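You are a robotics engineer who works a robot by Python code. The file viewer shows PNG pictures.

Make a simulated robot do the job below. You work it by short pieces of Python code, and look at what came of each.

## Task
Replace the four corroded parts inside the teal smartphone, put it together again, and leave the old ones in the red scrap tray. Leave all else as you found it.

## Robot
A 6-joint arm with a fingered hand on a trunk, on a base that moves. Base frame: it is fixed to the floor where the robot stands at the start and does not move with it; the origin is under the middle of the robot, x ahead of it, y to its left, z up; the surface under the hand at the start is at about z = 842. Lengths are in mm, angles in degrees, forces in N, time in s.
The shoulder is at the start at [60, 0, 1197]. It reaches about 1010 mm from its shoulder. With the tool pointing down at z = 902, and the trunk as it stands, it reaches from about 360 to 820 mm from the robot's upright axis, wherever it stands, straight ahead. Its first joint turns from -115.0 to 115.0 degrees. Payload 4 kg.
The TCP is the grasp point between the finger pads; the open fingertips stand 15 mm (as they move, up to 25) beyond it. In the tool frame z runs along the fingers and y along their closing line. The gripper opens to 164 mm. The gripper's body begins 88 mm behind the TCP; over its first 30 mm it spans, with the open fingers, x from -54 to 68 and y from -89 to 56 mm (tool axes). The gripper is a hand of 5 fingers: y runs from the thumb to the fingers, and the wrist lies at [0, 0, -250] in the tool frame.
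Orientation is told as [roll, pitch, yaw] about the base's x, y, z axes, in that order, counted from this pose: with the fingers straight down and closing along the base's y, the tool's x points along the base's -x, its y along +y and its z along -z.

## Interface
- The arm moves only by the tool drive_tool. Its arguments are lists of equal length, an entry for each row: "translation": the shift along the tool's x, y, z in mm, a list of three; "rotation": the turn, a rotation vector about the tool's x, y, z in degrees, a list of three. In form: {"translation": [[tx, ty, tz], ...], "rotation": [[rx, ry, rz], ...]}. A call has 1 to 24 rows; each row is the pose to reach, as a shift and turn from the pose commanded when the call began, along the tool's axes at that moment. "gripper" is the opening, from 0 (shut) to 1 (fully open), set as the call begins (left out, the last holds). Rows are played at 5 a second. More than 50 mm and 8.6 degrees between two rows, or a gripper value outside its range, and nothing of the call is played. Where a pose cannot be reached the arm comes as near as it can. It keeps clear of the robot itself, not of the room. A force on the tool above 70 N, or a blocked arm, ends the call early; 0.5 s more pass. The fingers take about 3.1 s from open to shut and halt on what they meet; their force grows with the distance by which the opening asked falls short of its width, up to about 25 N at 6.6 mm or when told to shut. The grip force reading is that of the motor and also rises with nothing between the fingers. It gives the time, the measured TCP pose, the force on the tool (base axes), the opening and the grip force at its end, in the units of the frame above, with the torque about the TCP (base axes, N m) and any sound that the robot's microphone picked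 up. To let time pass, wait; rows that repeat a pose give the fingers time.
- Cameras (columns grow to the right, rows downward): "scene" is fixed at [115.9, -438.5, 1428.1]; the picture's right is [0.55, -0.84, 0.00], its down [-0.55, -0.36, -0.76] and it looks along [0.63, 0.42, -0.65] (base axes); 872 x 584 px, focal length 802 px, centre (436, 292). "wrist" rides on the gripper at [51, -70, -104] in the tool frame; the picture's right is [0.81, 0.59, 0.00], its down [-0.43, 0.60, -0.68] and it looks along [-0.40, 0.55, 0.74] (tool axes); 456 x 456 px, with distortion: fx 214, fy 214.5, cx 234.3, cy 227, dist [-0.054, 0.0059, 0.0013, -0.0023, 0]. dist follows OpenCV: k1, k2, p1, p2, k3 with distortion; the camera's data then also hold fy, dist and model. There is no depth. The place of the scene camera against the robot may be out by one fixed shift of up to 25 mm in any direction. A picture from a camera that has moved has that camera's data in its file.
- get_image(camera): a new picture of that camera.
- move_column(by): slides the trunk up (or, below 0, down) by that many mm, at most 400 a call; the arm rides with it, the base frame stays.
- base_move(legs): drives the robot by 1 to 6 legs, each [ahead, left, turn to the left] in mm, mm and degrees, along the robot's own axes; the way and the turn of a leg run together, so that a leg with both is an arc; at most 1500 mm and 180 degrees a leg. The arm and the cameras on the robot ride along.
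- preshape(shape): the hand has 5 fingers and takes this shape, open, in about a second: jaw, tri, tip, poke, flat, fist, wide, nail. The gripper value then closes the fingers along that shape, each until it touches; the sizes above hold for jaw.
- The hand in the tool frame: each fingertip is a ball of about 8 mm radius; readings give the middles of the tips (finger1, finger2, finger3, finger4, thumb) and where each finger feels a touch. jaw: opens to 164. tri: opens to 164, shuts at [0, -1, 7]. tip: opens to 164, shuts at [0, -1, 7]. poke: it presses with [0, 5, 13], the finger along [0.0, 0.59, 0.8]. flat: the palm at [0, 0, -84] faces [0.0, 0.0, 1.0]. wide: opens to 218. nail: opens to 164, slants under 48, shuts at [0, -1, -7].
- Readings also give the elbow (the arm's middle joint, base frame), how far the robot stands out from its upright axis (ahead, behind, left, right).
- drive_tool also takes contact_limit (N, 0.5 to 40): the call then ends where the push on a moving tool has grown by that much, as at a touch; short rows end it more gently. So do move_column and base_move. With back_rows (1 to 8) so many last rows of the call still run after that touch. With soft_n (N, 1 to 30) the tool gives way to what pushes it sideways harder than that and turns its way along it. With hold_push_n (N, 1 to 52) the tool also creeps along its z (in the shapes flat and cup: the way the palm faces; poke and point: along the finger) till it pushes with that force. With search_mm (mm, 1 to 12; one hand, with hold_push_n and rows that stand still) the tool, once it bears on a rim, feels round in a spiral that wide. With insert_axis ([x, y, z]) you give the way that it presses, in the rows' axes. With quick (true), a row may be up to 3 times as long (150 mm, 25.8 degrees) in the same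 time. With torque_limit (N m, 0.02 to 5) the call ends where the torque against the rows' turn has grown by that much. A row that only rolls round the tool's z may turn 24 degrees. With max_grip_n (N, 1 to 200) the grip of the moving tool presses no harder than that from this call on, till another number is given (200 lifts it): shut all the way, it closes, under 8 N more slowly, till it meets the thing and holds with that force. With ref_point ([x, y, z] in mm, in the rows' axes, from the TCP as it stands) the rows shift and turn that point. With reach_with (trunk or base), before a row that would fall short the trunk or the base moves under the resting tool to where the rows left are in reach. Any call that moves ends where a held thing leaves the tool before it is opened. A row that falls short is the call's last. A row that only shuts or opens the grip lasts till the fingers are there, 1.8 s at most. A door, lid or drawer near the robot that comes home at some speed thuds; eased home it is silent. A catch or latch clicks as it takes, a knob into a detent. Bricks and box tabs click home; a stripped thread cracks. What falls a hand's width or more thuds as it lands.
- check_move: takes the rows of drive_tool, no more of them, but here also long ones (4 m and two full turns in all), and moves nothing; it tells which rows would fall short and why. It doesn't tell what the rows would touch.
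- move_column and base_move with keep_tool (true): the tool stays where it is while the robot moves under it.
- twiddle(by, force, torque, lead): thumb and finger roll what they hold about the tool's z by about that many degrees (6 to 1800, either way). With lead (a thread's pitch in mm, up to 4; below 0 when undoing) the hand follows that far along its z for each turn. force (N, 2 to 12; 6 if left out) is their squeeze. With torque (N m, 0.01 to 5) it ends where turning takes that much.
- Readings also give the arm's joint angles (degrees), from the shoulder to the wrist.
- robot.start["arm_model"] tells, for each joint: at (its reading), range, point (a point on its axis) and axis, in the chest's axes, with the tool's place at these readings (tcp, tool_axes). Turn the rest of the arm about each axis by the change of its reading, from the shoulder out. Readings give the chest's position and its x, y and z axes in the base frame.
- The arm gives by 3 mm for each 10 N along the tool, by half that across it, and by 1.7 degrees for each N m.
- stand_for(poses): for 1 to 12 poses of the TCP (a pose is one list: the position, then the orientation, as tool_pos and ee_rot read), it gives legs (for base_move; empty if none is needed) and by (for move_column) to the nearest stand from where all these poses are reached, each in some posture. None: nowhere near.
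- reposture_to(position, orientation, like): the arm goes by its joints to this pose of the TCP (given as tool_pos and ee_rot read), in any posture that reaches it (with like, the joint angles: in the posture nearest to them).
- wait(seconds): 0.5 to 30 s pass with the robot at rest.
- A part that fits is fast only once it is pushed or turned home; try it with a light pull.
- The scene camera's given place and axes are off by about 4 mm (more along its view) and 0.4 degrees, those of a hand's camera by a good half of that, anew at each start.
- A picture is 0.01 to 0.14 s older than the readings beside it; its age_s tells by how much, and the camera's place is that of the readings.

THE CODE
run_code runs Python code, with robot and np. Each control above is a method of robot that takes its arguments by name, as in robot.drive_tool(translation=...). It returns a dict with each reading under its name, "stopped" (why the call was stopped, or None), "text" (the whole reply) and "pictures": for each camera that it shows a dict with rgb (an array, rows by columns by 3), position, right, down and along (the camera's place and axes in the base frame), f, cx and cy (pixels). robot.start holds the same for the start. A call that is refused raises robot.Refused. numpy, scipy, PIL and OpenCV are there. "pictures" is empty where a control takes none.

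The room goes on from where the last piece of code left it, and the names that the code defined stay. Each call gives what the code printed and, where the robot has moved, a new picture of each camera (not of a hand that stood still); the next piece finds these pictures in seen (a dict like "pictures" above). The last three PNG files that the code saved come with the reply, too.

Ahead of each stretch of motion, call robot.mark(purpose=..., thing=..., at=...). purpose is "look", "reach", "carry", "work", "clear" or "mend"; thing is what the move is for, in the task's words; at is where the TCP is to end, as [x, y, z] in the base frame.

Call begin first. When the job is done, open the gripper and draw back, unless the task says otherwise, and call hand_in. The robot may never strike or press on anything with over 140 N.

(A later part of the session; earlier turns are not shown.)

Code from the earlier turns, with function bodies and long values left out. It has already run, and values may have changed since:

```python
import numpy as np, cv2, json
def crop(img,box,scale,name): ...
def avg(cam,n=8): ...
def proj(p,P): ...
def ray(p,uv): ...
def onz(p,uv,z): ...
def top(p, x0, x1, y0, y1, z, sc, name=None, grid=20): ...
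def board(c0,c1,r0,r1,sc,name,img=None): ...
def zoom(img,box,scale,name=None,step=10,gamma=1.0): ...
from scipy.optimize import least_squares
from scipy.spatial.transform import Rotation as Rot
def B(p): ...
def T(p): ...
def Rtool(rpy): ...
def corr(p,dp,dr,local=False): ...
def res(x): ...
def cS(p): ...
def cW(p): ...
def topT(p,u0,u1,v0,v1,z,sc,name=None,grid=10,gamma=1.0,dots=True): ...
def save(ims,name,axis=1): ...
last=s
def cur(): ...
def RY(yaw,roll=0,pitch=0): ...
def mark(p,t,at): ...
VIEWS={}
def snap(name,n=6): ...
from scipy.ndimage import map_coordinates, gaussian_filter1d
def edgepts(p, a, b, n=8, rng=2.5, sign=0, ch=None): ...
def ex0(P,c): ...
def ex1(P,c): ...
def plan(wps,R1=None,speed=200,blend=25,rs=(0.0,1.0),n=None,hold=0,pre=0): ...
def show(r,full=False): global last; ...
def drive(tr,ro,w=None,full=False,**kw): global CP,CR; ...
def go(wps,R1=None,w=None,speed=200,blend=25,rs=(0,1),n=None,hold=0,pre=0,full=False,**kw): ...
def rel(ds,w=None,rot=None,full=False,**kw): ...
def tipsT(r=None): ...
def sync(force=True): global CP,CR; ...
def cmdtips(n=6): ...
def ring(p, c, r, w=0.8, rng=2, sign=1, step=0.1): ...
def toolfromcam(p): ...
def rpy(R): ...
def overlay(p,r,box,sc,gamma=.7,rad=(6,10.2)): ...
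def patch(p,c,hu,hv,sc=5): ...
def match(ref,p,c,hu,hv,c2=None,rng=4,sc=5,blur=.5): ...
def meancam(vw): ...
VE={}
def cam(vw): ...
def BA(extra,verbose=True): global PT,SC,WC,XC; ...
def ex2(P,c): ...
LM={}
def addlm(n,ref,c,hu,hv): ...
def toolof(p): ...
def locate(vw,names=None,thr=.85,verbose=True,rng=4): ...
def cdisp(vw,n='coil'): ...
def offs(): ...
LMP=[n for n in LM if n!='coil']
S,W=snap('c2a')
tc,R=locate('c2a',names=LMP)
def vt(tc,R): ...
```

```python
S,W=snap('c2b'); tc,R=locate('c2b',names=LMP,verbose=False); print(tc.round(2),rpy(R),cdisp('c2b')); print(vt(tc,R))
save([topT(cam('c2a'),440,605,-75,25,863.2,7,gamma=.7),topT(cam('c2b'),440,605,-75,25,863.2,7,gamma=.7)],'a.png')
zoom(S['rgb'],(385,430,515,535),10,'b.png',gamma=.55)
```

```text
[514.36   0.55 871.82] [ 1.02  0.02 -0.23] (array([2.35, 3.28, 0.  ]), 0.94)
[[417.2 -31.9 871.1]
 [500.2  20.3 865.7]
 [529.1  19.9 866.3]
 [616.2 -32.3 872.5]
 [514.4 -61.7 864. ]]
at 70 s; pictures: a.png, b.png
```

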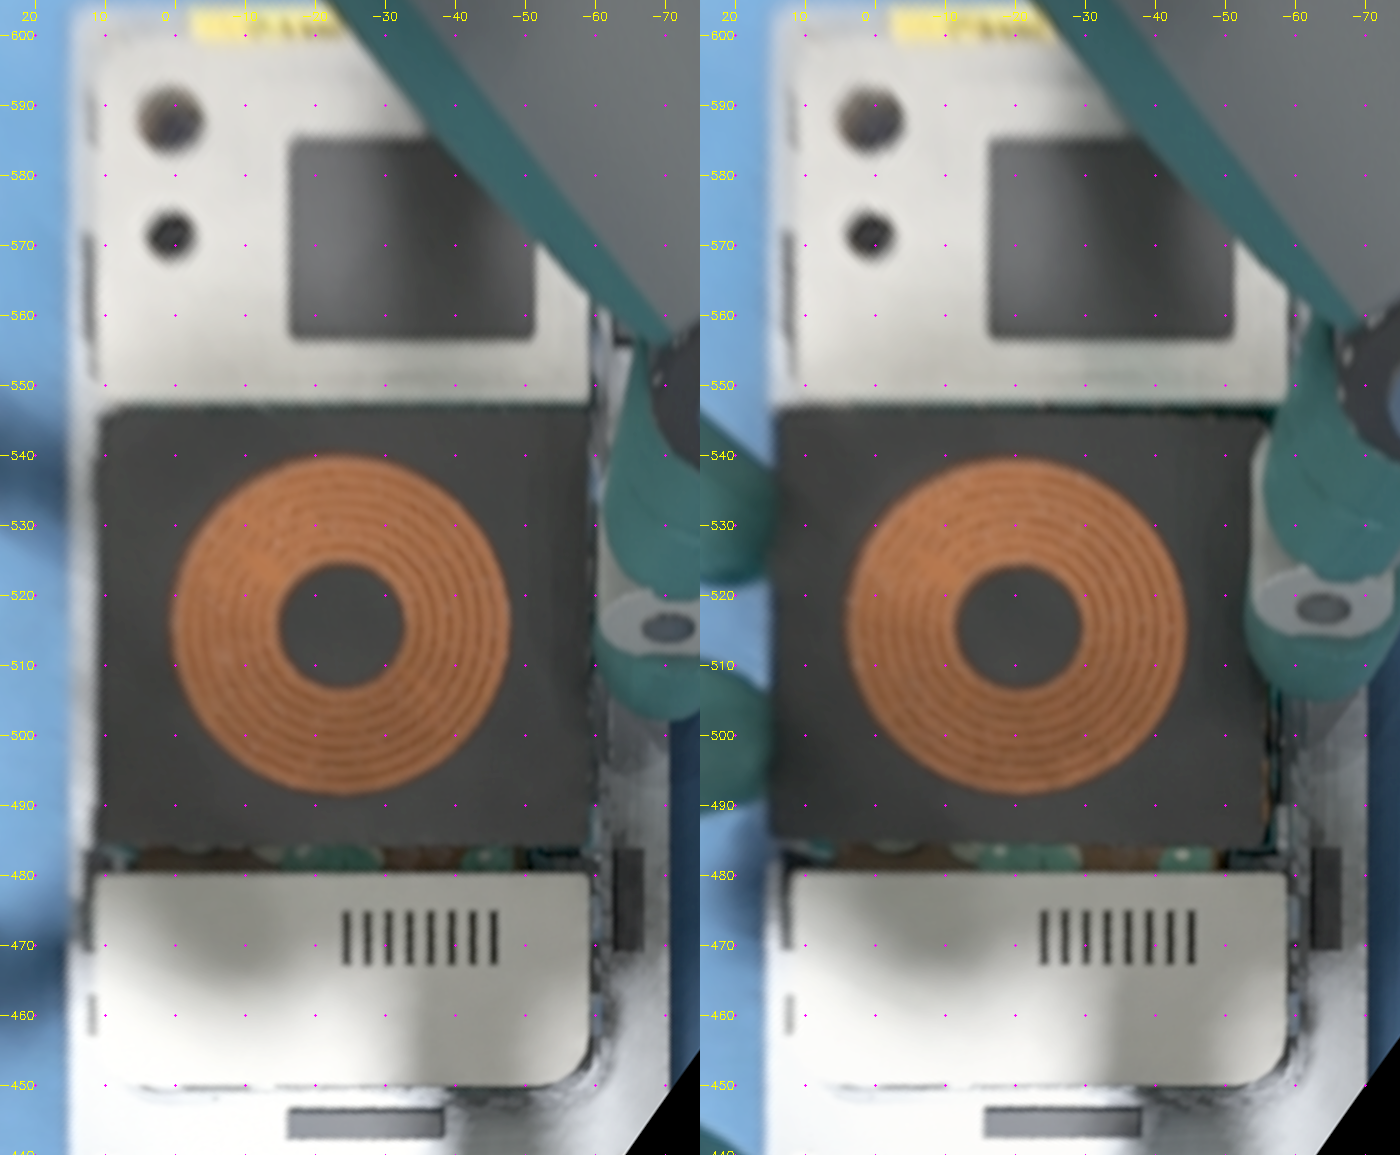

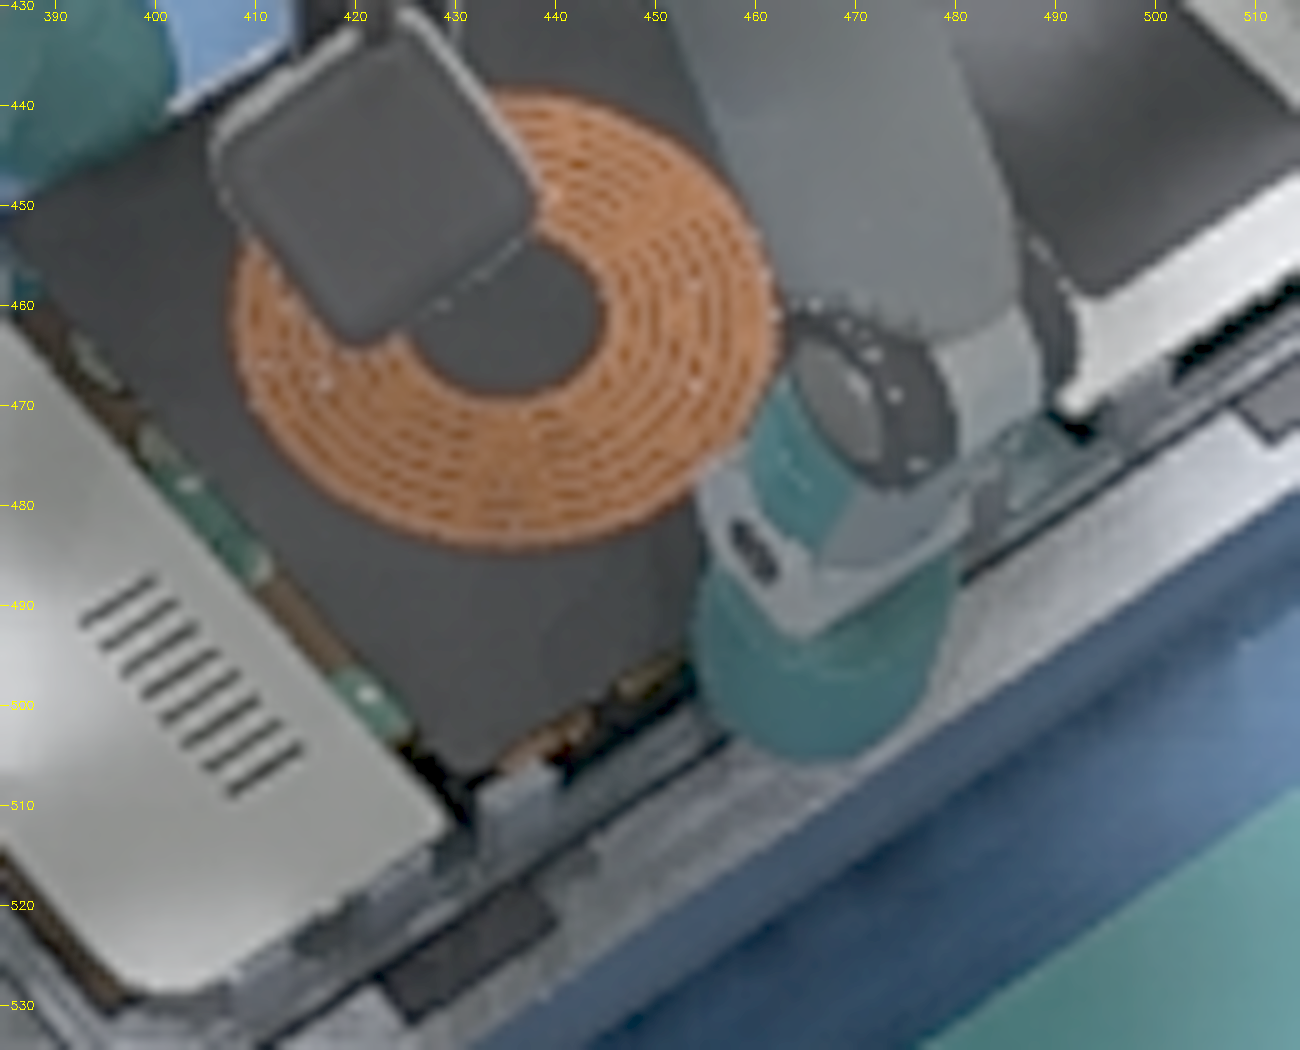

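```python
rel([[0,-1,0],[0,-2,0],[0,-2.4,-0.5],[0,-2.4,-1.2],[0,-2.4,-1.2]],rot=[[-0.2,0,0],[-0.4,0,0],[-0.6,0,0],[-0.8,0,0],[-0.8,0,0]],full=True); print(offs())
S,W=snap('c2c'); tc,R=locate('c2c',names=LMP,verbose=False); print(tc.round(2),rpy(R),cdisp('c2c')); print(vt(tc,R))
```

```text
t 70.8 T [514.7   -1.54 870.5 ] cmd [515.3  -1.4 869.6] rot 0.5 0.1 -0.25 F [-0.6 -0.4  2.1] M [-0.11 -0.05  0.02] w 71.3 g 4.0 stop None
    touch [None, [500.7, 12.4, 865.5], [529.2, 11.8, 866.1], None, [514.6, -58.9, 861.4]]
    tips [[97.0, -32.9, 0.2], [14.2, 19.6, 6.5], [-16.0, 19.9, 5.4], [-102.9, -33.4, -2.4], [-0.3, -62.4, 6.7]] touch [None, [14.0, 13.8, 5.1], [-14.5, 13.4, 4.5], None, [-0.2, -57.4, 8.6]] joints [21.8, 35.5, 0.0, 117.0, 0.9, 27.5, -93.5]
[None, [-0.2, -5.8, -1.4], [1.5, -6.5, -0.9], None, [0.1, 5.0, 1.9]]
[514.53  -1.65 870.27] [ 0.48  0.03 -0.15] (array([2.46, 1.24, 0.  ]), 0.94)
[[417.5 -34.3 869.8]
 [500.4  18.  863.9]
 [530.6  18.3 865. ]
 [617.4 -35.3 872.3]
 [514.7 -64.  863. ]]
at 71 s; pictures: scene, wrist
```

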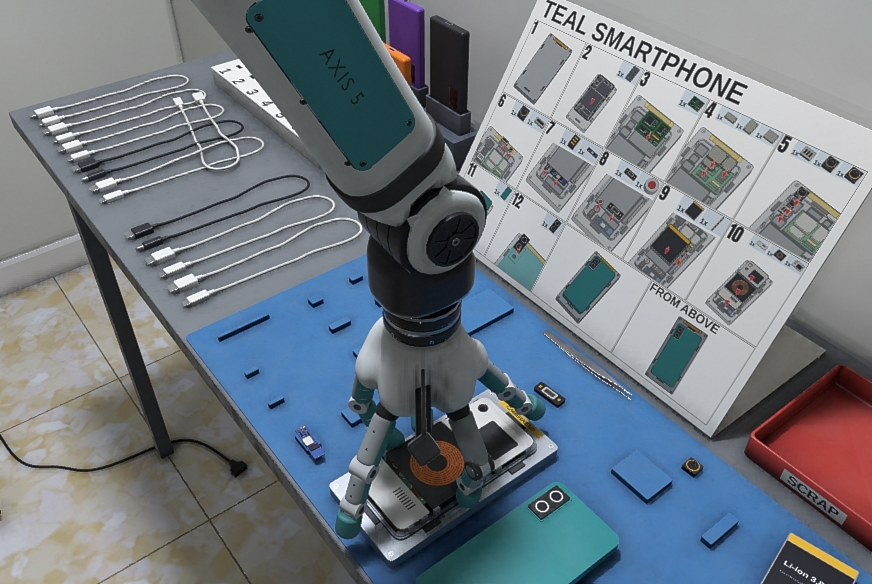

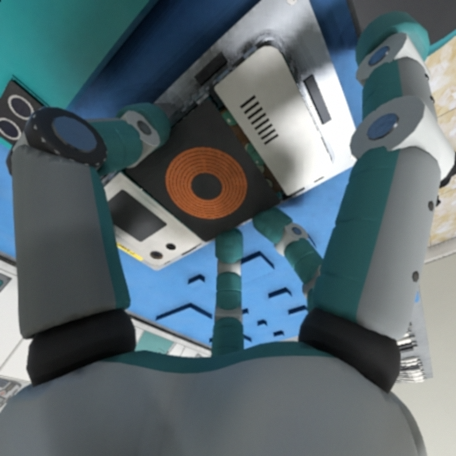

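```python
mark('carry','charging coil',[554,104,856])
rel([[0,0,z] for z in (1,2,3.5,5.5,8,11,14)],max_grip_n=4.5,full=True); print(offs())
S,W=snap('c2d'); tc,R=locate('c2d',names=LMP,verbose=False); print(tc.round(2),rpy(R)); print(vt(tc,R))
dz=tc[2]-870.3
q,m=match(LM['coil'][0],cam('c2d'),LM['coil'][1],13,13,c2=LM['coil'][1]+[2,1,dz-0.5]); print(q.round(2),m,(q-tc).round(2))
```

```text
t 72.7 T [514.25  -1.8  881.7 ] cmd [514.22  -1.78 881.73] rot 0.6 0.2 -0.25 F [ 0.3 -0.1 -0.1] M [ 0.   -0.01 -0.02] w 57.7 g 4.2 stop stopped in row 7: the held thing left the tool; the commanded pose is now the measured one
    {'stopped in row 7': 'the held thing left the tool; the commanded pose is now the measured one'}
    tips [[95.1, -30.8, 2.3], [12.3, 16.9, 4.6], [-12.5, 16.6, 5.2], [-96.1, -30.6, 1.8], [-0.2, -47.2, 6.7]] touch None joints [21.9, 33.9, 0.0, 117.4, 1.4, 28.7, -94.0]
[None, None, None, None, None]
[514.25  -1.3  881.46] [ 0.72  0.11 -0.13]
[[419.1 -31.8 878.9]
 [502.   15.7 877.1]
 [526.8  15.3 876.4]
 [610.3 -32.1 879.1]
 [514.3 -48.4 874.2]]
[512.33 -25.39 873.86] 0.9304588437080383 [ -1.93 -24.09  -7.6 ]
at 73 s; pictures: scene, wrist
```

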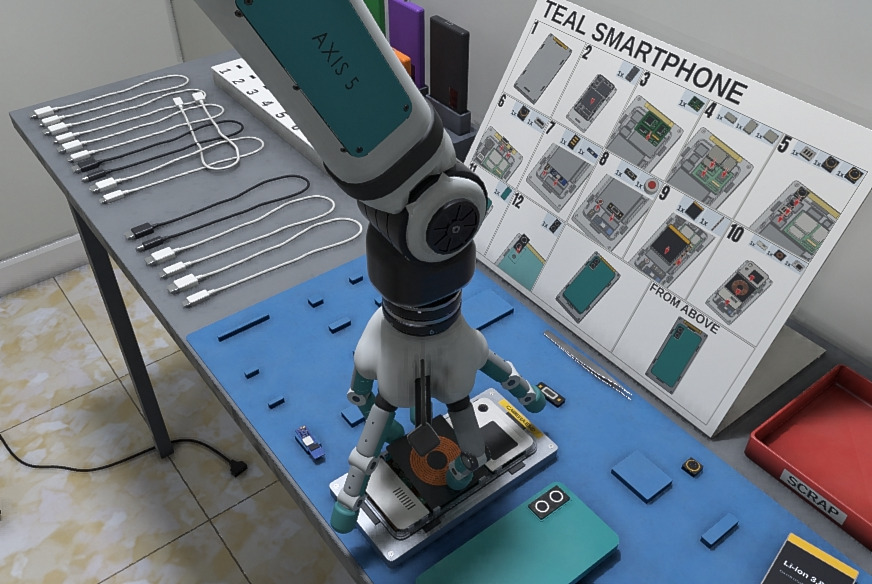

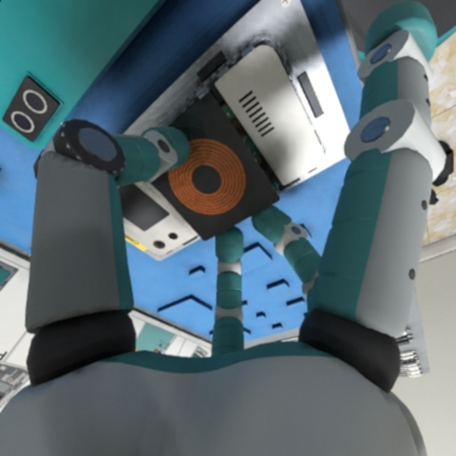

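```python
save([topT(S,440,605,-75,25,863.2,7,gamma=.7),topT(cam('c2d'),440,605,-75,25,863.2,7,gamma=.7)],'a.png')
zoom(S['rgb'],(365,410,515,535),9,'b.png',gamma=.55)
print(cdisp('c2d')); print(cmdtips(3).round(1))
```

```text
(array([4.41, 2.59, 0.  ]), 0.93)
[[411.3 -33.9 883.7]
 [499.6  18.9 875. ]
 [528.5  19.  875. ]
 [617.3 -35.5 883.3]
 [514.1 -49.  873.3]]
at 73 s; pictures: scene, wrist, a.png, b.png
```

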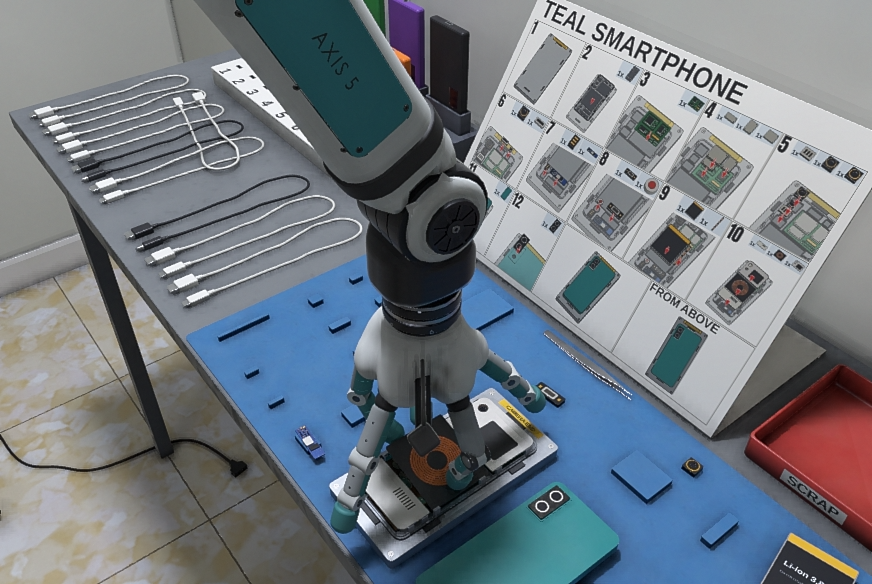

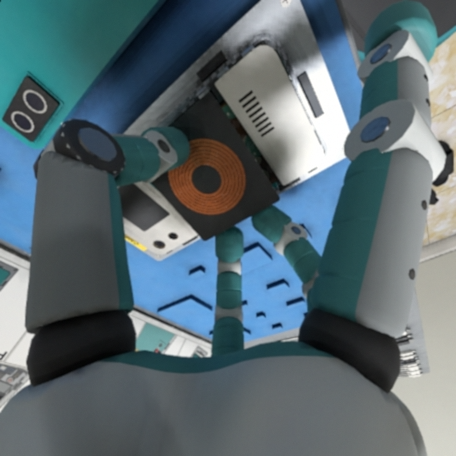

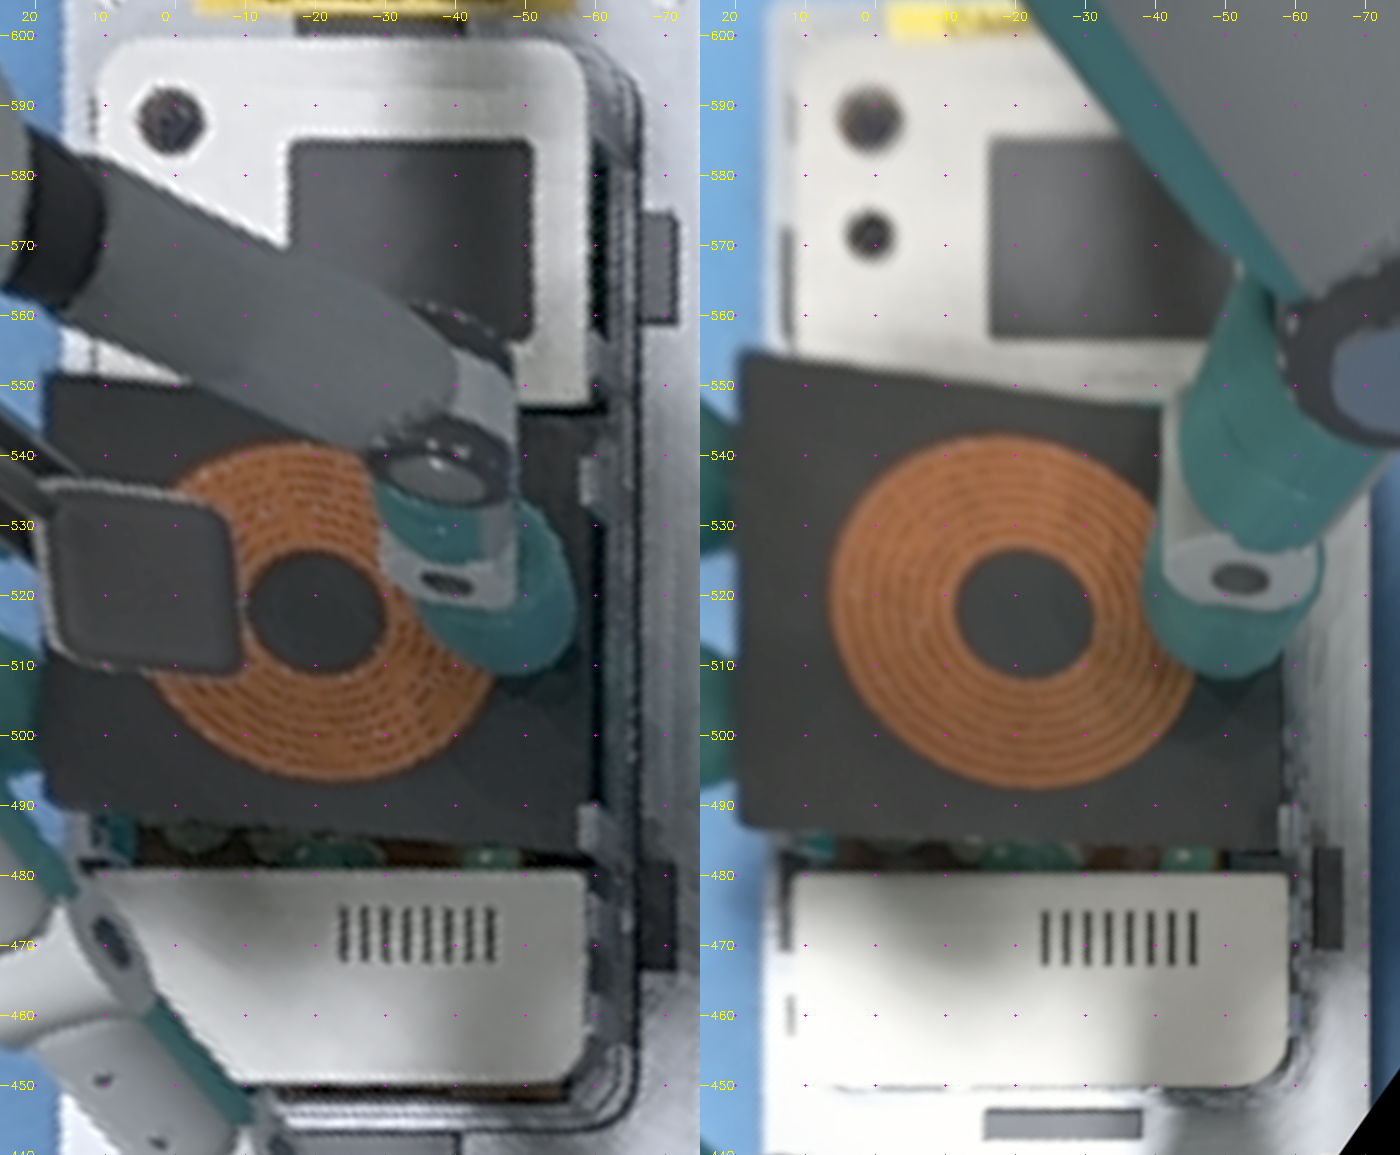

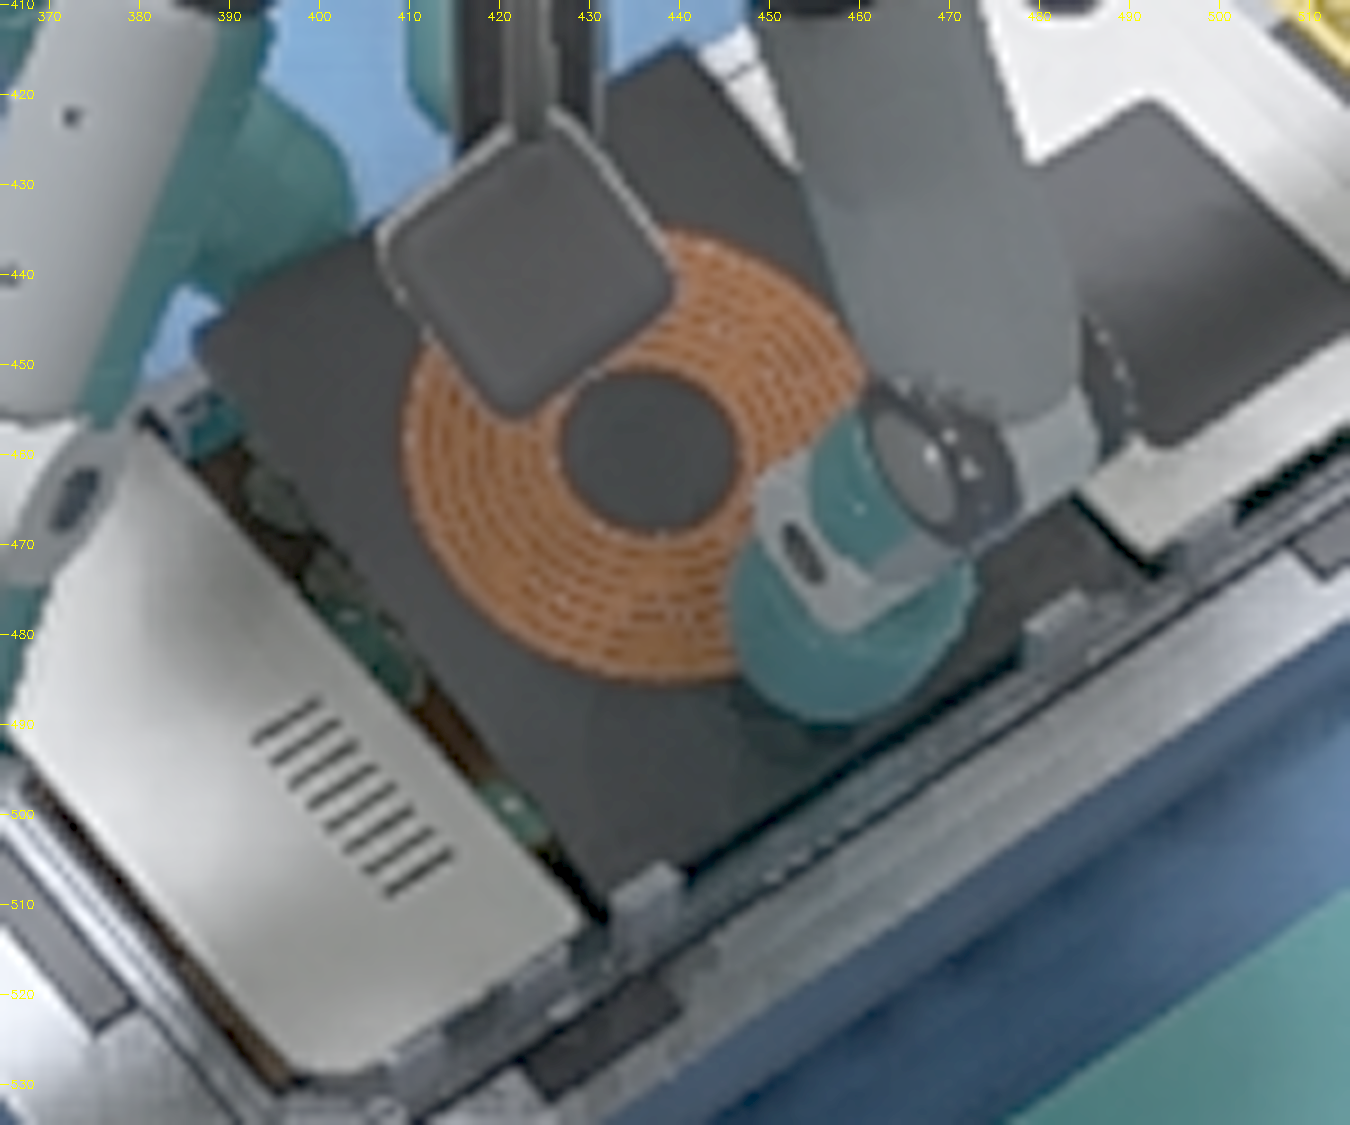

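```python
from scipy.ndimage import spline_filter
def Rp(pose): return Rot.from_euler('xyz',pose[3:6],degrees=True).as_matrix()
def findedges(p,P,N,ch,rng,minm,tang=0.6):
    # P,N: table-frame points and outward normals; ch: colour weights, positive inside
    img=p['rgb'].astype(float)@np.array(ch,float); ts=np.arange(-rng,rng+.01,.1)
    Tn=np.cross(N,[0,0,1.]); al=np.array([-tang,0,tang])
    Q=P[:,None,None,:]+ts[None,:,None,None]*N[:,None,None,:]+al[None,None,:,None]*Tn[:,None,None,:]
    uv=proj(p,B(Q)); pr=map_coordinates(img,[uv[...,1],uv[...,0]],order=3,mode='nearest').mean(2)
    g=-np.gradient(gaussian_filter1d(pr,2.5,axis=1,mode='nearest'),axis=1)*10
    i=g.argmax(1); m=g.max(1); ok=(m>minm)&(i>1)&(i<len(ts)-2)
    return proj(p,B(P+ts[i][:,None]*N)),ok,m
def fitpose(models,pose,cams,free=(0,1,2,3,4,5),prior=(5,5,5,10,10,10),its=(3,1.5,1),scale=False,ret=False):
    # models: list of (pts,normals,ch,minm); returns pose
    pose=np.array(pose,float); p0=pose.copy(); free=list(free)
    for rng in its:
        D=[]
        for p in cams:
            for M,N,ch,mm in models:
                R=Rp(pose); P=M@R.T+pose[:3]; Nn=N@R.T; uv,ok,m=findedges(p,P,Nn,ch,rng,mm)
                t=proj(p,B(P+np.cross(Nn,[0,0,1.])*.3))-proj(p,B(P)); n=np.stack([-t[:,1],t[:,0]],1); n/=np.linalg.norm(n,axis=1)[:,None]
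                D.append((p,M[ok],uv[ok],n[ok]))
        def res(x):
            q=pose.copy(); q[free]=x; R=Rp(q)
            return np.r_[np.concatenate([((proj(p,B(M@R.T+q[:3]))-uv)*n).sum(1)/.25 for p,M,uv,n in D]),((q-p0)/prior)[free]]
        o=least_squares(res,pose[free],loss='cauchy',f_scale=1.5); pose[free]=o.x
    if ret: return pose,[len(d[1]) for d in D],float(np.median(np.abs(o.fun))*.25)
    return pose
def circ(r,n=60,c=(0,0),z=0,s=1):
    th=np.linspace(0,2*np.pi,n,endpoint=False); N=np.stack([np.cos(th),np.sin(th),0*th],1); return N*r+[c[0],c[1],z],N*s
def seg(a,b,nrm,n=10,z=0):
    t=((np.arange(n)+.5)/n)[:,None]; return np.array([*a,z])*(1-t)+np.array([*b,z])*t,np.tile(np.array([*nrm,0.]),(n,1))
def coilmodel(ro=23.7,ri=8.9): return [(*circ(ro),(1,0,-1),15),(*circ(ri,30,s=-1),(1,0,-1),15)]
for vw,init in [('coil_over',(513,-23.7,864,0,0,0)),('coil_pre',(513,-23.7,864,0,0,0)),('coil_d',(513,-23.7,864,0,0,0)),('coil_g',(513,-23.7,864,0,0,0)),('coil_h',(513,-23.4,869.5,0,0,0)),('coil_drop',(515.8,-23.7,864,0,0,0)),('c2a',(515.8,-23.7,864,0,0,0)),('c2b',(515.4,-20.5,864,0,0,0)),('c2c',(515.4,-22.5,864,0,0,0)),('c2d',(515.4,-23.5,869,10,0,0))]:
    po,n,e=fitpose(coilmodel(),init,[cS(VIEWS[vw][0]),cam(vw)],free=(0,1,2,3,4),ret=True); print(vw,po.round(2),n,round(e,2))
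```

```text
coil_over [512.61 -24.15 864.16  -0.04   0.07   0.  ] [58, 30, 60, 30] 0.1
coil_pre [512.84 -23.85 863.64   0.04   0.03   0.  ] [48, 16, 60, 30] 0.1
coil_d [512.82 -23.86 863.65   0.     0.09   0.  ] [48, 19, 60, 30] 0.11
coil_g [512.82 -23.86 863.66   0.01   0.08   0.  ] [37, 30, 60, 30] 0.1
coil_h [513.02 -23.36 868.8    0.62  -0.06   0.  ] [37, 30, 58, 30] 0.11
coil_drop [515.45 -24.05 864.28  -0.35  -0.29   0.  ] [60, 30, 52, 30] 0.16
c2a [514.83 -24.35 864.88  -0.02   0.19   0.  ] [40, 23, 60, 30] 0.1
c2b [515.31 -20.65 863.51   2.32  -0.02   0.  ] [47, 19, 60, 30] 0.1
c2c [515.41 -22.68 863.64   1.87   0.07   0.  ] [48, 19, 60, 30] 0.12
c2d [514.71 -23.74 868.98  13.05   0.27   0.  ] [34, 26, 51, 30] 0.11
at 73 s; pictures: none, as the robot has not moved
```

```python
sync(False)
mark('mend','charging coil',[514,-10,892])
show(robot.preshape(shape='nail'),True)
NT={}
go([[514,-12,892]],RY(0),w=72,n=9,max_grip_n=200,full=True); NT[72]=last['fingertips']
for w_ in (62,54,46,36):
    rel([[0,0,0]],w=w_,full=True); NT[w_]=last['fingertips']; snap('n%d'%w_,3)
tc,R=locate('n36',names=LMP,verbose=False)
print(fitpose(coilmodel(),(515,-23.7,864,0,0,0),[cS(VIEWS['n36'][0]),cam('n36')],free=(0,1,3,4),ret=True))
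save([zoom(VIEWS['n%d'%w_][1]['rgb'],(140,130,320,290),4) for w_ in (62,36)],'a.png')
```

```text
t 74.1 T [514.22  -1.7  881.8 ] cmd [514.25  -1.8  881.7 ] rot 0.6 0.2 -0.15 F [-0.  -0.9  0.4] M [-0.02  0.   -0.01] w 154.3 g 0.1 stop None
    {'heard': 'snap'}
    tips [[111.9, -35.7, -11.6], [51.2, 69.2, 8.1], [-51.8, 69.7, 8.0], [-111.7, -35.9, -10.5], [-0.3, -89.3, 6.5]] touch None joints [21.9, 33.9, 0.0, 117.4, 1.3, 28.7, -93.9]
t 78.1 T [514.31 -11.82 891.  ] cmd [514. -12. 892.] rot 0.3 -0.4 -0.15 F [-0.6 -0.  -0.7] M [ 0.03  0.02 -0.01] w 71.6 g 0.0 stop None
    tips [[111.9, -35.7, -11.6], [25.7, 36.0, 6.1], [-26.4, 35.0, 6.6], [-111.7, -35.9, -10.5], [0.1, -44.4, 6.0]] touch None joints [23.0, 32.4, 0.0, 117.9, 0.7, 29.3, -94.5]
t 79.4 T [514.35 -11.92 891.1 ] cmd [514. -12. 892.] rot 0.3 -0.4 -0.15 F [0.  1.2 0.3] M [0.02 0.02 0.  ] w 61.7 g 0.1 stop None
    {'mean force': [0.0, -0.05, -0.13]}
    tips [[112.2, -37.7, -10.5], [21.7, 28.2, 0.5], [-20.8, 28.5, 1.5], [-111.0, -35.6, -8.7], [0.3, -32.9, -0.4]] touch None joints [23.0, 32.4, 0.0, 117.9, 0.7, 29.3, -94.5]
t 80.7 T [514.44 -11.88 891.1 ] cmd [514. -12. 892.] rot 0.3 -0.4 -0.15 F [-0.   1.3  0.5] M [ 0.01 -0.03  0.02] w 51.2 g 0.0 stop None
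    {'mean force': [-0.02, 0.16, -0.1]}
    tips [[108.8, -34.4, -6.9], [20.3, 27.1, -5.3], [-19.7, 26.5, -5.2], [-111.0, -35.6, -8.7], [0.2, -33.7, -4.8]] touch None joints [23.0, 32.4, 0.0, 117.9, 0.7, 29.3, -94.5]
t 81.7 T [514.44 -11.88 891.1 ] cmd [514. -12. 892.] rot 0.3 -0.4 -0.15 F [-0.3  1.5  0.3] M [0.01 0.01 0.01] w 47.0 g 0.0 stop None
    {'mean force': [0.0, 0.14, 0.2]}
    tips [[111.6, -37.2, -11.3], [17.8, 24.8, -6.9], [-18.4, 24.5, -7.0], [-109.0, -34.9, -8.6], [0.4, -31.3, -7.3]] touch None joints [23.0, 32.4, 0.0, 117.9, 0.7, 29.3, -94.5]
t 82.6 T [514.44 -11.88 891.1 ] cmd [514. -12. 892.] rot 0.3 -0.4 -0.15 F [-0.6  0.1  0. ] M [ 0.    0.   -0.01] w 36.2 g 0.0 stop None
    {'mean force': [-0.09, -0.36, -0.25]}
    tips [[113.2, -36.9, -10.9], [15.9, 21.3, -7.5], [-15.7, 20.9, -7.6], [-110.0, -34.8, -6.8], [-0.2, -25.9, -7.2]] touch None joints [23.0, 32.4, 0.0, 117.9, 0.7, 29.3, -94.5]
(array([514.36740217, -23.29869338, 864.        ,   1.17557516,   0.12032594,   0.        ]), [33, 16, 42, 21], 0.10371320793871912)
at 83 s; pictures: scene, wrist, a.png
```

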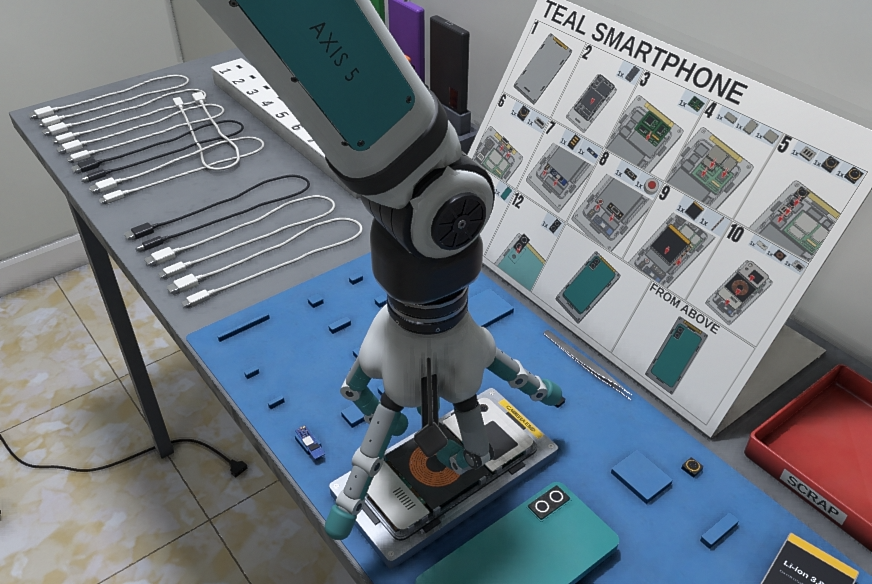

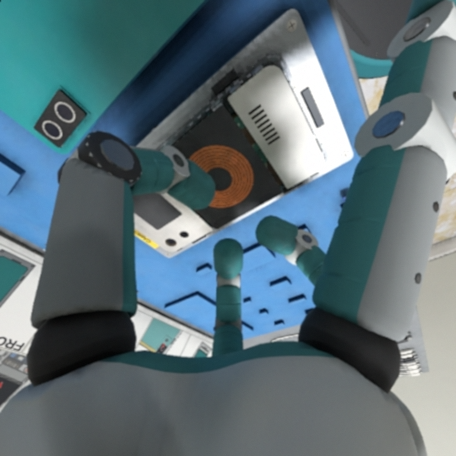

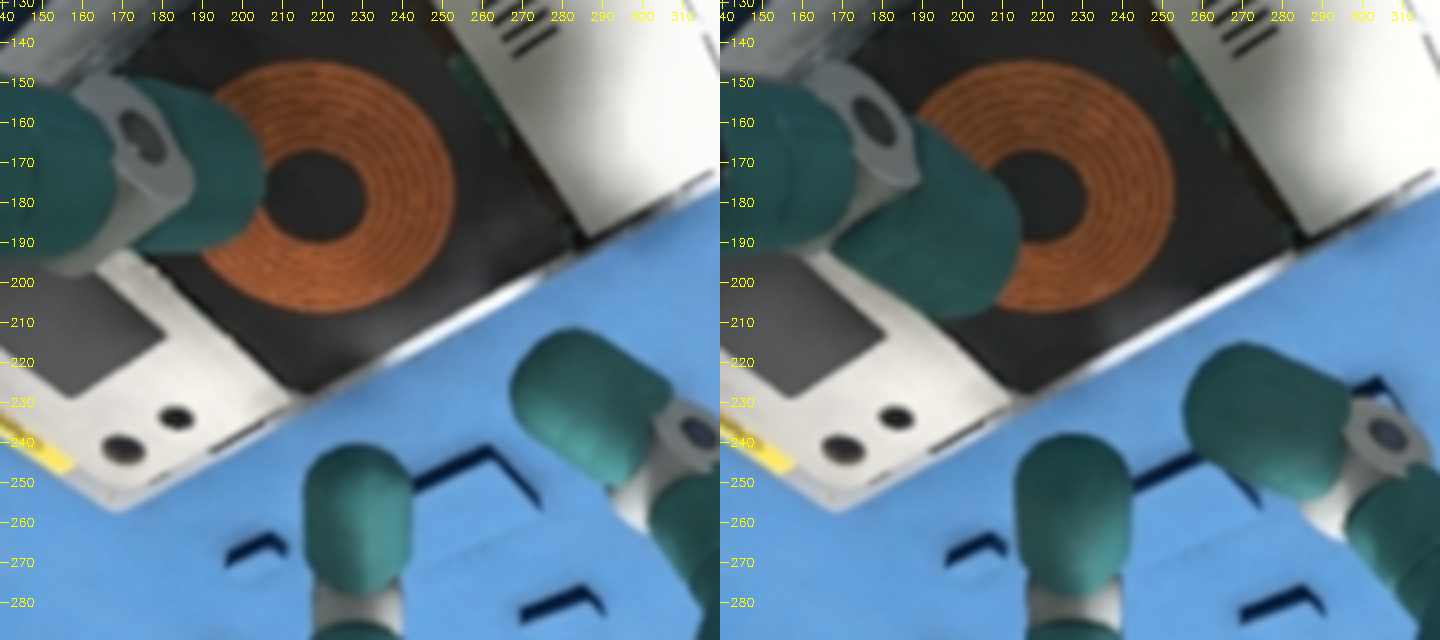

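```python
locate('n72' if 'n72' in VIEWS else 'n62',names=LMP,verbose=False)
for vw in ['coil_d','coil_drop','c2a','n62','n36']:
    print(vw,'both',fitpose(coilmodel(),(514,-23.7,864,0,0,0),[cS(VIEWS[vw][0]),cam(vw)],free=(0,1,2,3,4)).round(2),'scene',fitpose(coilmodel(),(514,-23.7,863.65,0,0,0),[cS(VIEWS[vw][0])],free=(0,1,3,4)).round(2))
save([topT(cS(VIEWS['n62'][0]),440,605,-75,25,863.65,7,gamma=.7),topT(cam('n62'),440,605,-75,25,863.65,7,gamma=.7)],'a.png')
```

```text
coil_d both [512.82 -23.86 863.65   0.02   0.1    0.  ] scene [512.94 -23.79 863.65   0.46   0.35   0.  ]
coil_drop both [515.46 -24.05 864.27  -0.34  -0.3    0.  ] scene [515.51 -23.54 863.65   0.23  -0.09   0.  ]
c2a both [514.84 -24.35 864.86  -0.04   0.2    0.  ] scene [515.47 -23.5  863.65   0.79   0.53   0.  ]
n62 both [514.31 -23.34 864.05   1.09   0.22   0.  ] scene [514.55 -23.15 863.65   1.31   0.5    0.  ]
n36 both [514.36 -23.32 864.04   1.18   0.1    0.  ] scene [514.62 -23.09 863.65   1.28   0.1    0.  ]
at 83 s; pictures: a.png
```

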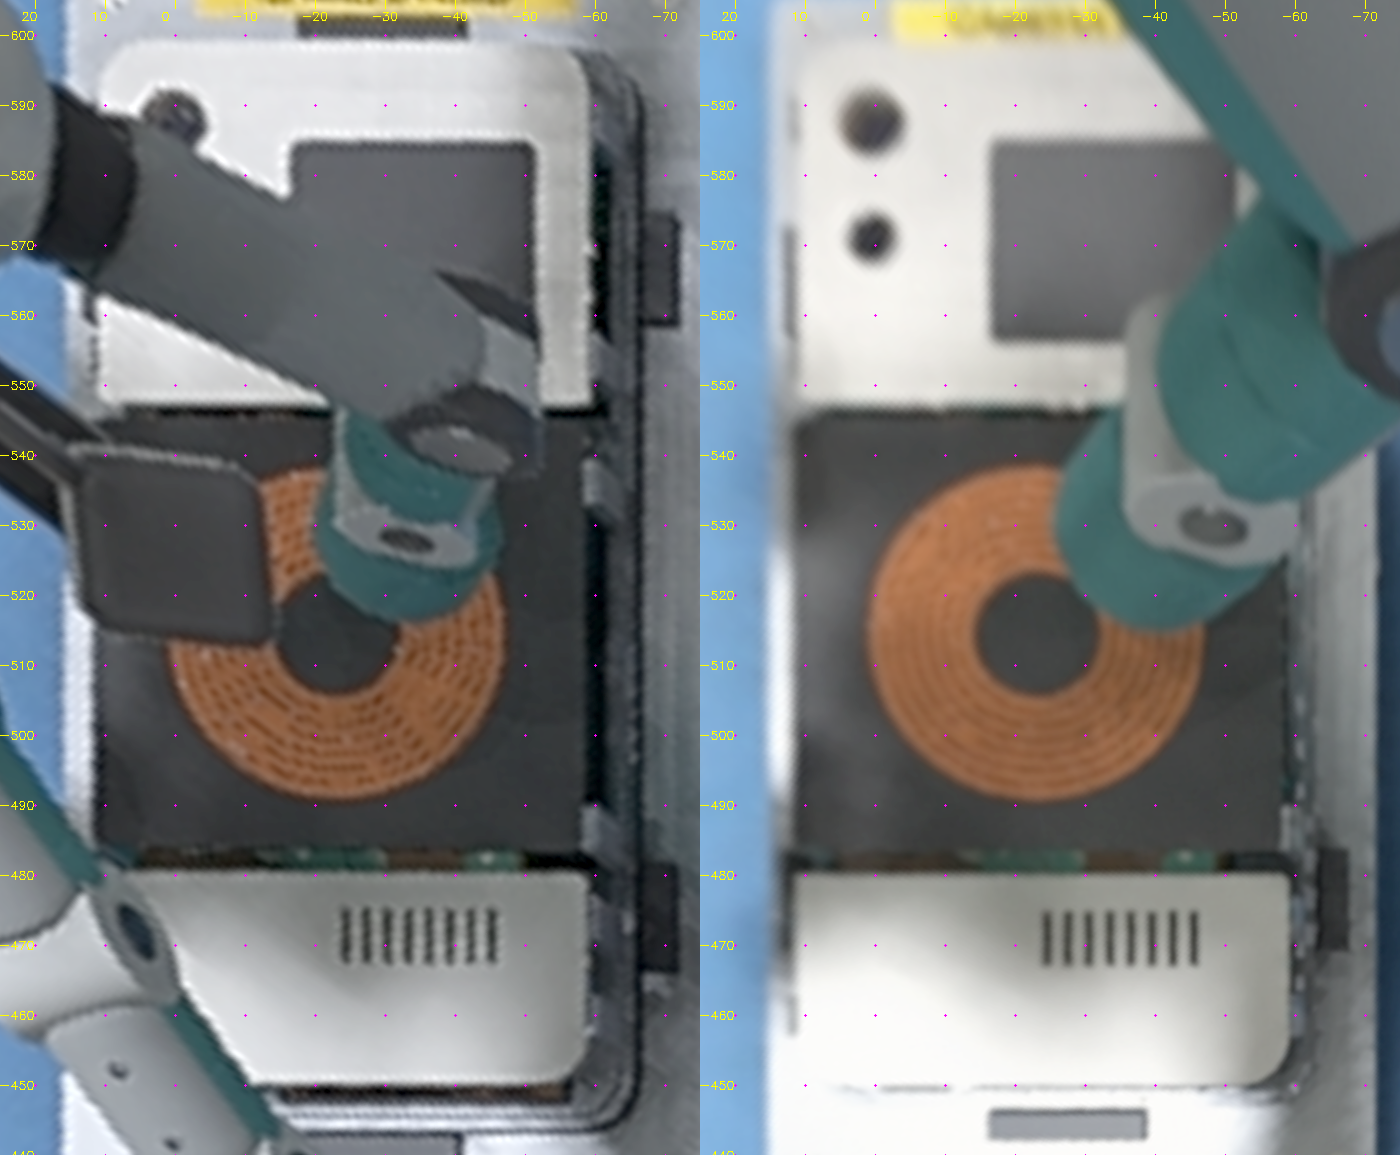

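```python
def toolray(uv,vw='n36'):
    p=cam(vw); tc,R=toolof(p); return R.T@(p['position']-B(tc)),R.T@ray(p,uv)
def blob(vw,uv,r=7):
    im=VIEWS[vw][1]['rgb'].astype(float).mean(2); x,y=uv
    for _ in range(4):
        x0,y0=int(round(x)),int(round(y)); w_=im[y0-r:y0+r+1,x0-r:x0+r+1]; Y,X=np.mgrid[y0-r:y0+r+1,x0-r:x0+r+1]
        m=np.clip(np.percentile(w_,55)-w_,0,None)*(((X-x)**2+(Y-y)**2)<r*r); x,y=(m*X).sum()/m.sum(),(m*Y).sum()/m.sum()
    return np.array([x,y])
save([zoom(VIEWS[v][1]['rgb'],(120,110,230,220),3.4,gamma=.7) for v in ('coil_over','n62','n54','n46')],'a.png')
save([zoom(VIEWS[v][1]['rgb'],(240,195,350,305),3.4,gamma=.7) for v in ('coil_over','n62','n54','n46')],'b.png')
for vw,uv in [('coil_over',(154,137)),('n62',(175,163)),('n54',(175,160)),('n46',(174,157)),('n36',(178,160))]:
    if vw not in VE: VE[vw]=np.zeros(6)
    q=blob(vw,uv); o_,d_=toolray(q,vw); mid=np.array(VIEWS[vw][2]['fingertips'][4])
    print(vw,q.round(1),'mid',mid,[ (o_+d_*(x-o_[0])/d_[0]).round(1).tolist() for x in (9,10.5,12)])
```

```text
coil_over [153.6 136.6] mid [  0.1 -55.8   7.4] [[9.0, -60.2, -17.2], [10.5, -60.4, -20.2], [12.0, -60.6, -23.2]]
n62 [174.8 163. ] mid [  0.3 -32.9  -0.4] [[9.0, -48.1, -20.0], [10.5, -48.7, -22.9], [12.0, -49.3, -25.8]]
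n54 [182.2 151.3] mid [  0.2 -33.7  -4.8] [[9.0, -47.2, -6.7], [10.5, -47.9, -10.0], [12.0, -48.5, -13.4]]
n46 [169.9 152.3] mid [  0.4 -31.3  -7.3] [[9.0, -51.8, -16.5], [10.5, -52.3, -19.5], [12.0, -52.8, -22.6]]
n36 [177.9 159.8] mid [ -0.2 -25.9  -7.2] [[9.0, -47.4, -15.9], [10.5, -48.1, -19.0], [12.0, -48.7, -22.0]]
at 83 s; pictures: a.png, b.png
```

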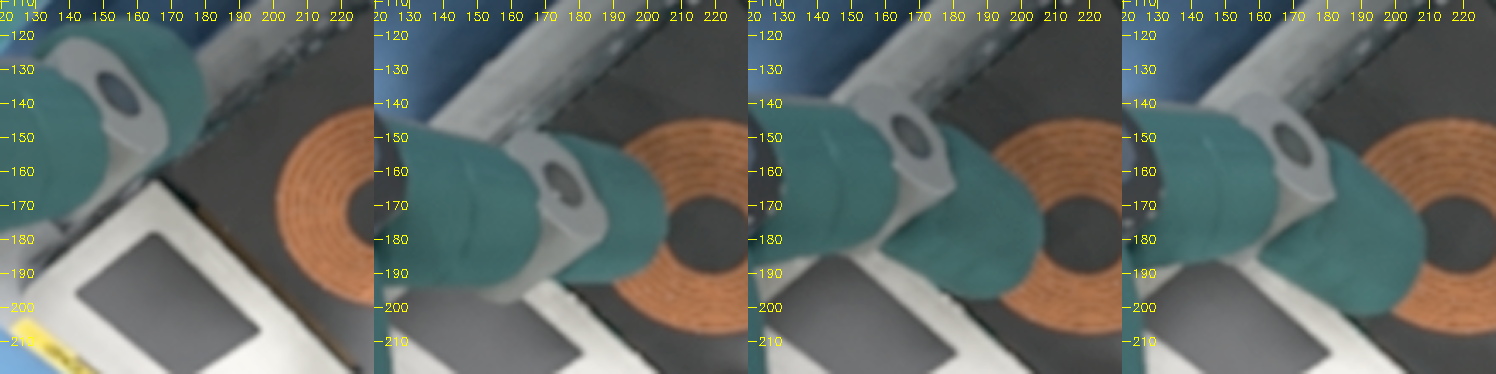

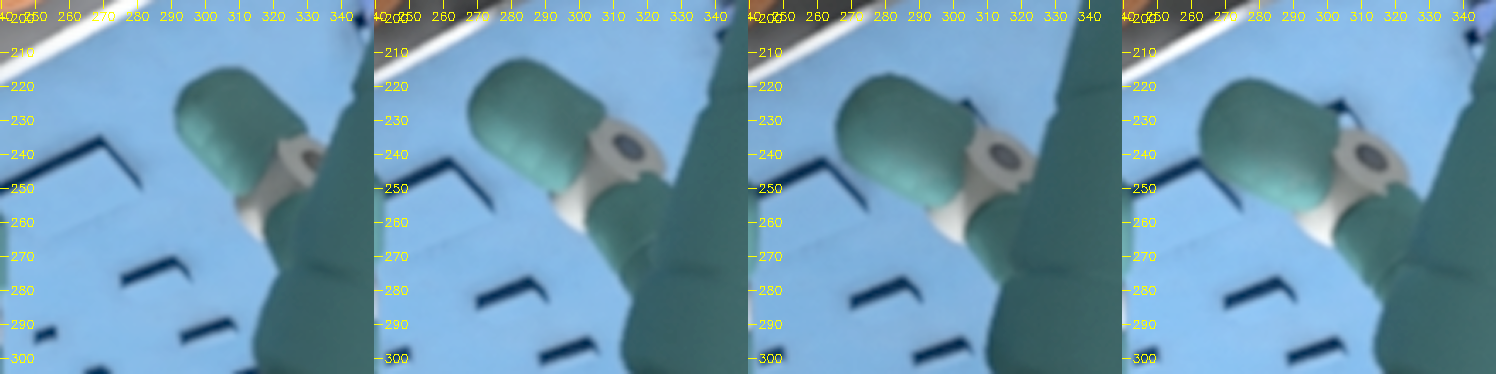

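```python
mark('mend','charging coil',[513.6,1.5,870.3])
go([[514.3,1.5,888],[514.3,1.5,878]],RY(-0.1,0.0),w=122,n=10,blend=6,max_grip_n=200)
go([[514.3,1.5,870.2]],speed=15,contact_limit=2.5,full=True)
S,W=snap('c3a'); tc,R=locate('c3a',names=LMP,verbose=False); print(tc.round(2),rpy(R)); print(vt(tc,R))
```

```text
t 86.5 T [513.4    2.24 877.1 ] cmd [514.3   1.5 878. ] rot 0.3 -0.3 -0.15 F [-0.2  0.2 -0.2] M [0.01 0.   0.01] w 120.1 g 0.0 stop None
t 87.7 T [515.07   2.61 870.8 ] cmd [514.3   1.5 870.2] rot 0.3 -0.4 -0.15 F [-0.9  0.7 -0.5] M [ 0.01 -0.03  0.02] w 120.1 g 0.1 stop None
    tips [[113.2, -36.9, -10.9], [40.5, 55.9, 7.5], [-40.7, 56.0, 5.9], [-109.4, -35.0, -8.2], [0.0, -68.9, 6.4]] touch None joints [21.3, 35.3, 0.0, 117.5, 0.7, 26.9, -92.8]
[514.54   2.33 869.94] [ 0.42 -0.25 -0.1 ]
[[401.2 -34.5 880.1]
 [474.2  58.4 862.7]
 [555.4  58.3 864.6]
 [623.8 -32.9 878.4]
 [514.5 -66.5 863. ]]
at 88 s; pictures: scene, wrist
```

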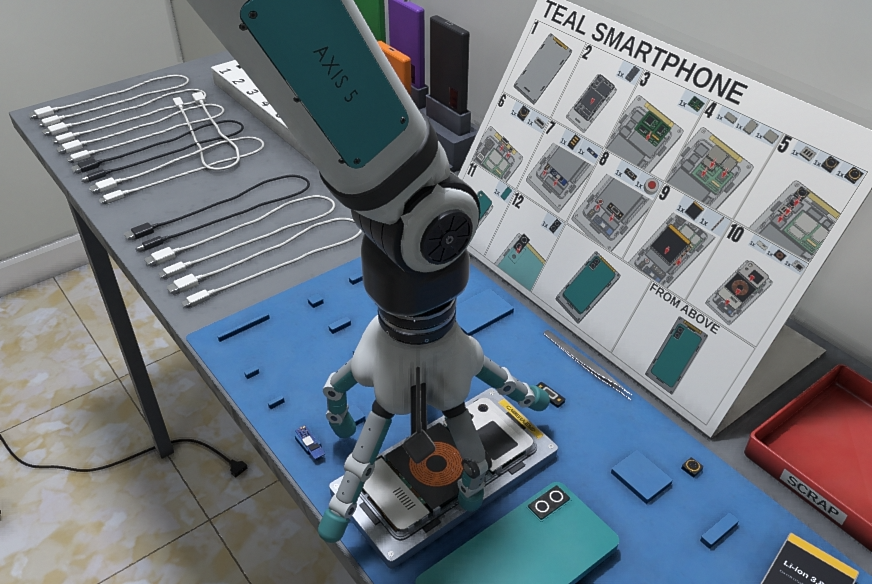

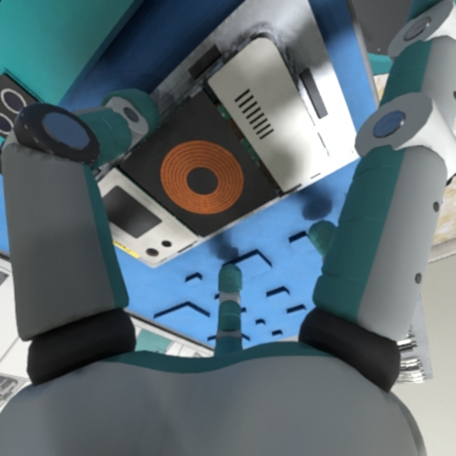

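```python
rel([[-0.6,-0.6,0]]*14,w=38,max_grip_n=2,full=True); print(offs())
S,W=snap('c3b'); tc,R=locate('c3b',names=LMP,verbose=False); print(tc.round(2),rpy(R)); print(vt(tc,R))
def coilfit(vw,init=(514,-23.7,864,0,0,0)): return fitpose(coilmodel(),init,[cS(VIEWS[vw][0]),cam(vw)],free=(0,1,2,3,4)).round(2)
print(coilfit('c3b'))
```

```text
t 95.4 T [515.24   0.87 868.7 ] cmd [513.7   0.9 870.2] rot 0.2 -0.4 -0.15 F [-0.2 -3.9  0.6] M [-0.09  0.07  0.01] w 82.4 g 2.3 stop None
    {'mean force': [-1.17, -3.35, 0.36]}
    touch [None, None, None, None, [515.2, -59.1, 861.2]]
    tips [[104.0, -34.2, -3.2], [19.7, 26.9, -3.7], [-20.0, 26.7, -3.9], [-104.0, -34.0, -3.0], [0.0, -66.1, 6.2]] touch [None, None, None, None, [-0.1, -60.0, 7.3]] joints [21.4, 35.3, 0.0, 117.5, 0.5, 26.9, -92.8]
[None, None, None, None, [-0.1, 6.1, 1.1]]
[514.02   0.84 870.35] [ 0.31 -0.23 -0.17]
[[409.9 -33.1 872.9]
 [494.4  27.8 874.1]
 [534.1  27.5 874.5]
 [617.9 -33.5 873.6]
 [513.9 -65.2 863.8]]
[514.6  -22.91 863.41   0.88   0.12   0.  ]
at 102 s; pictures: scene, wrist
```

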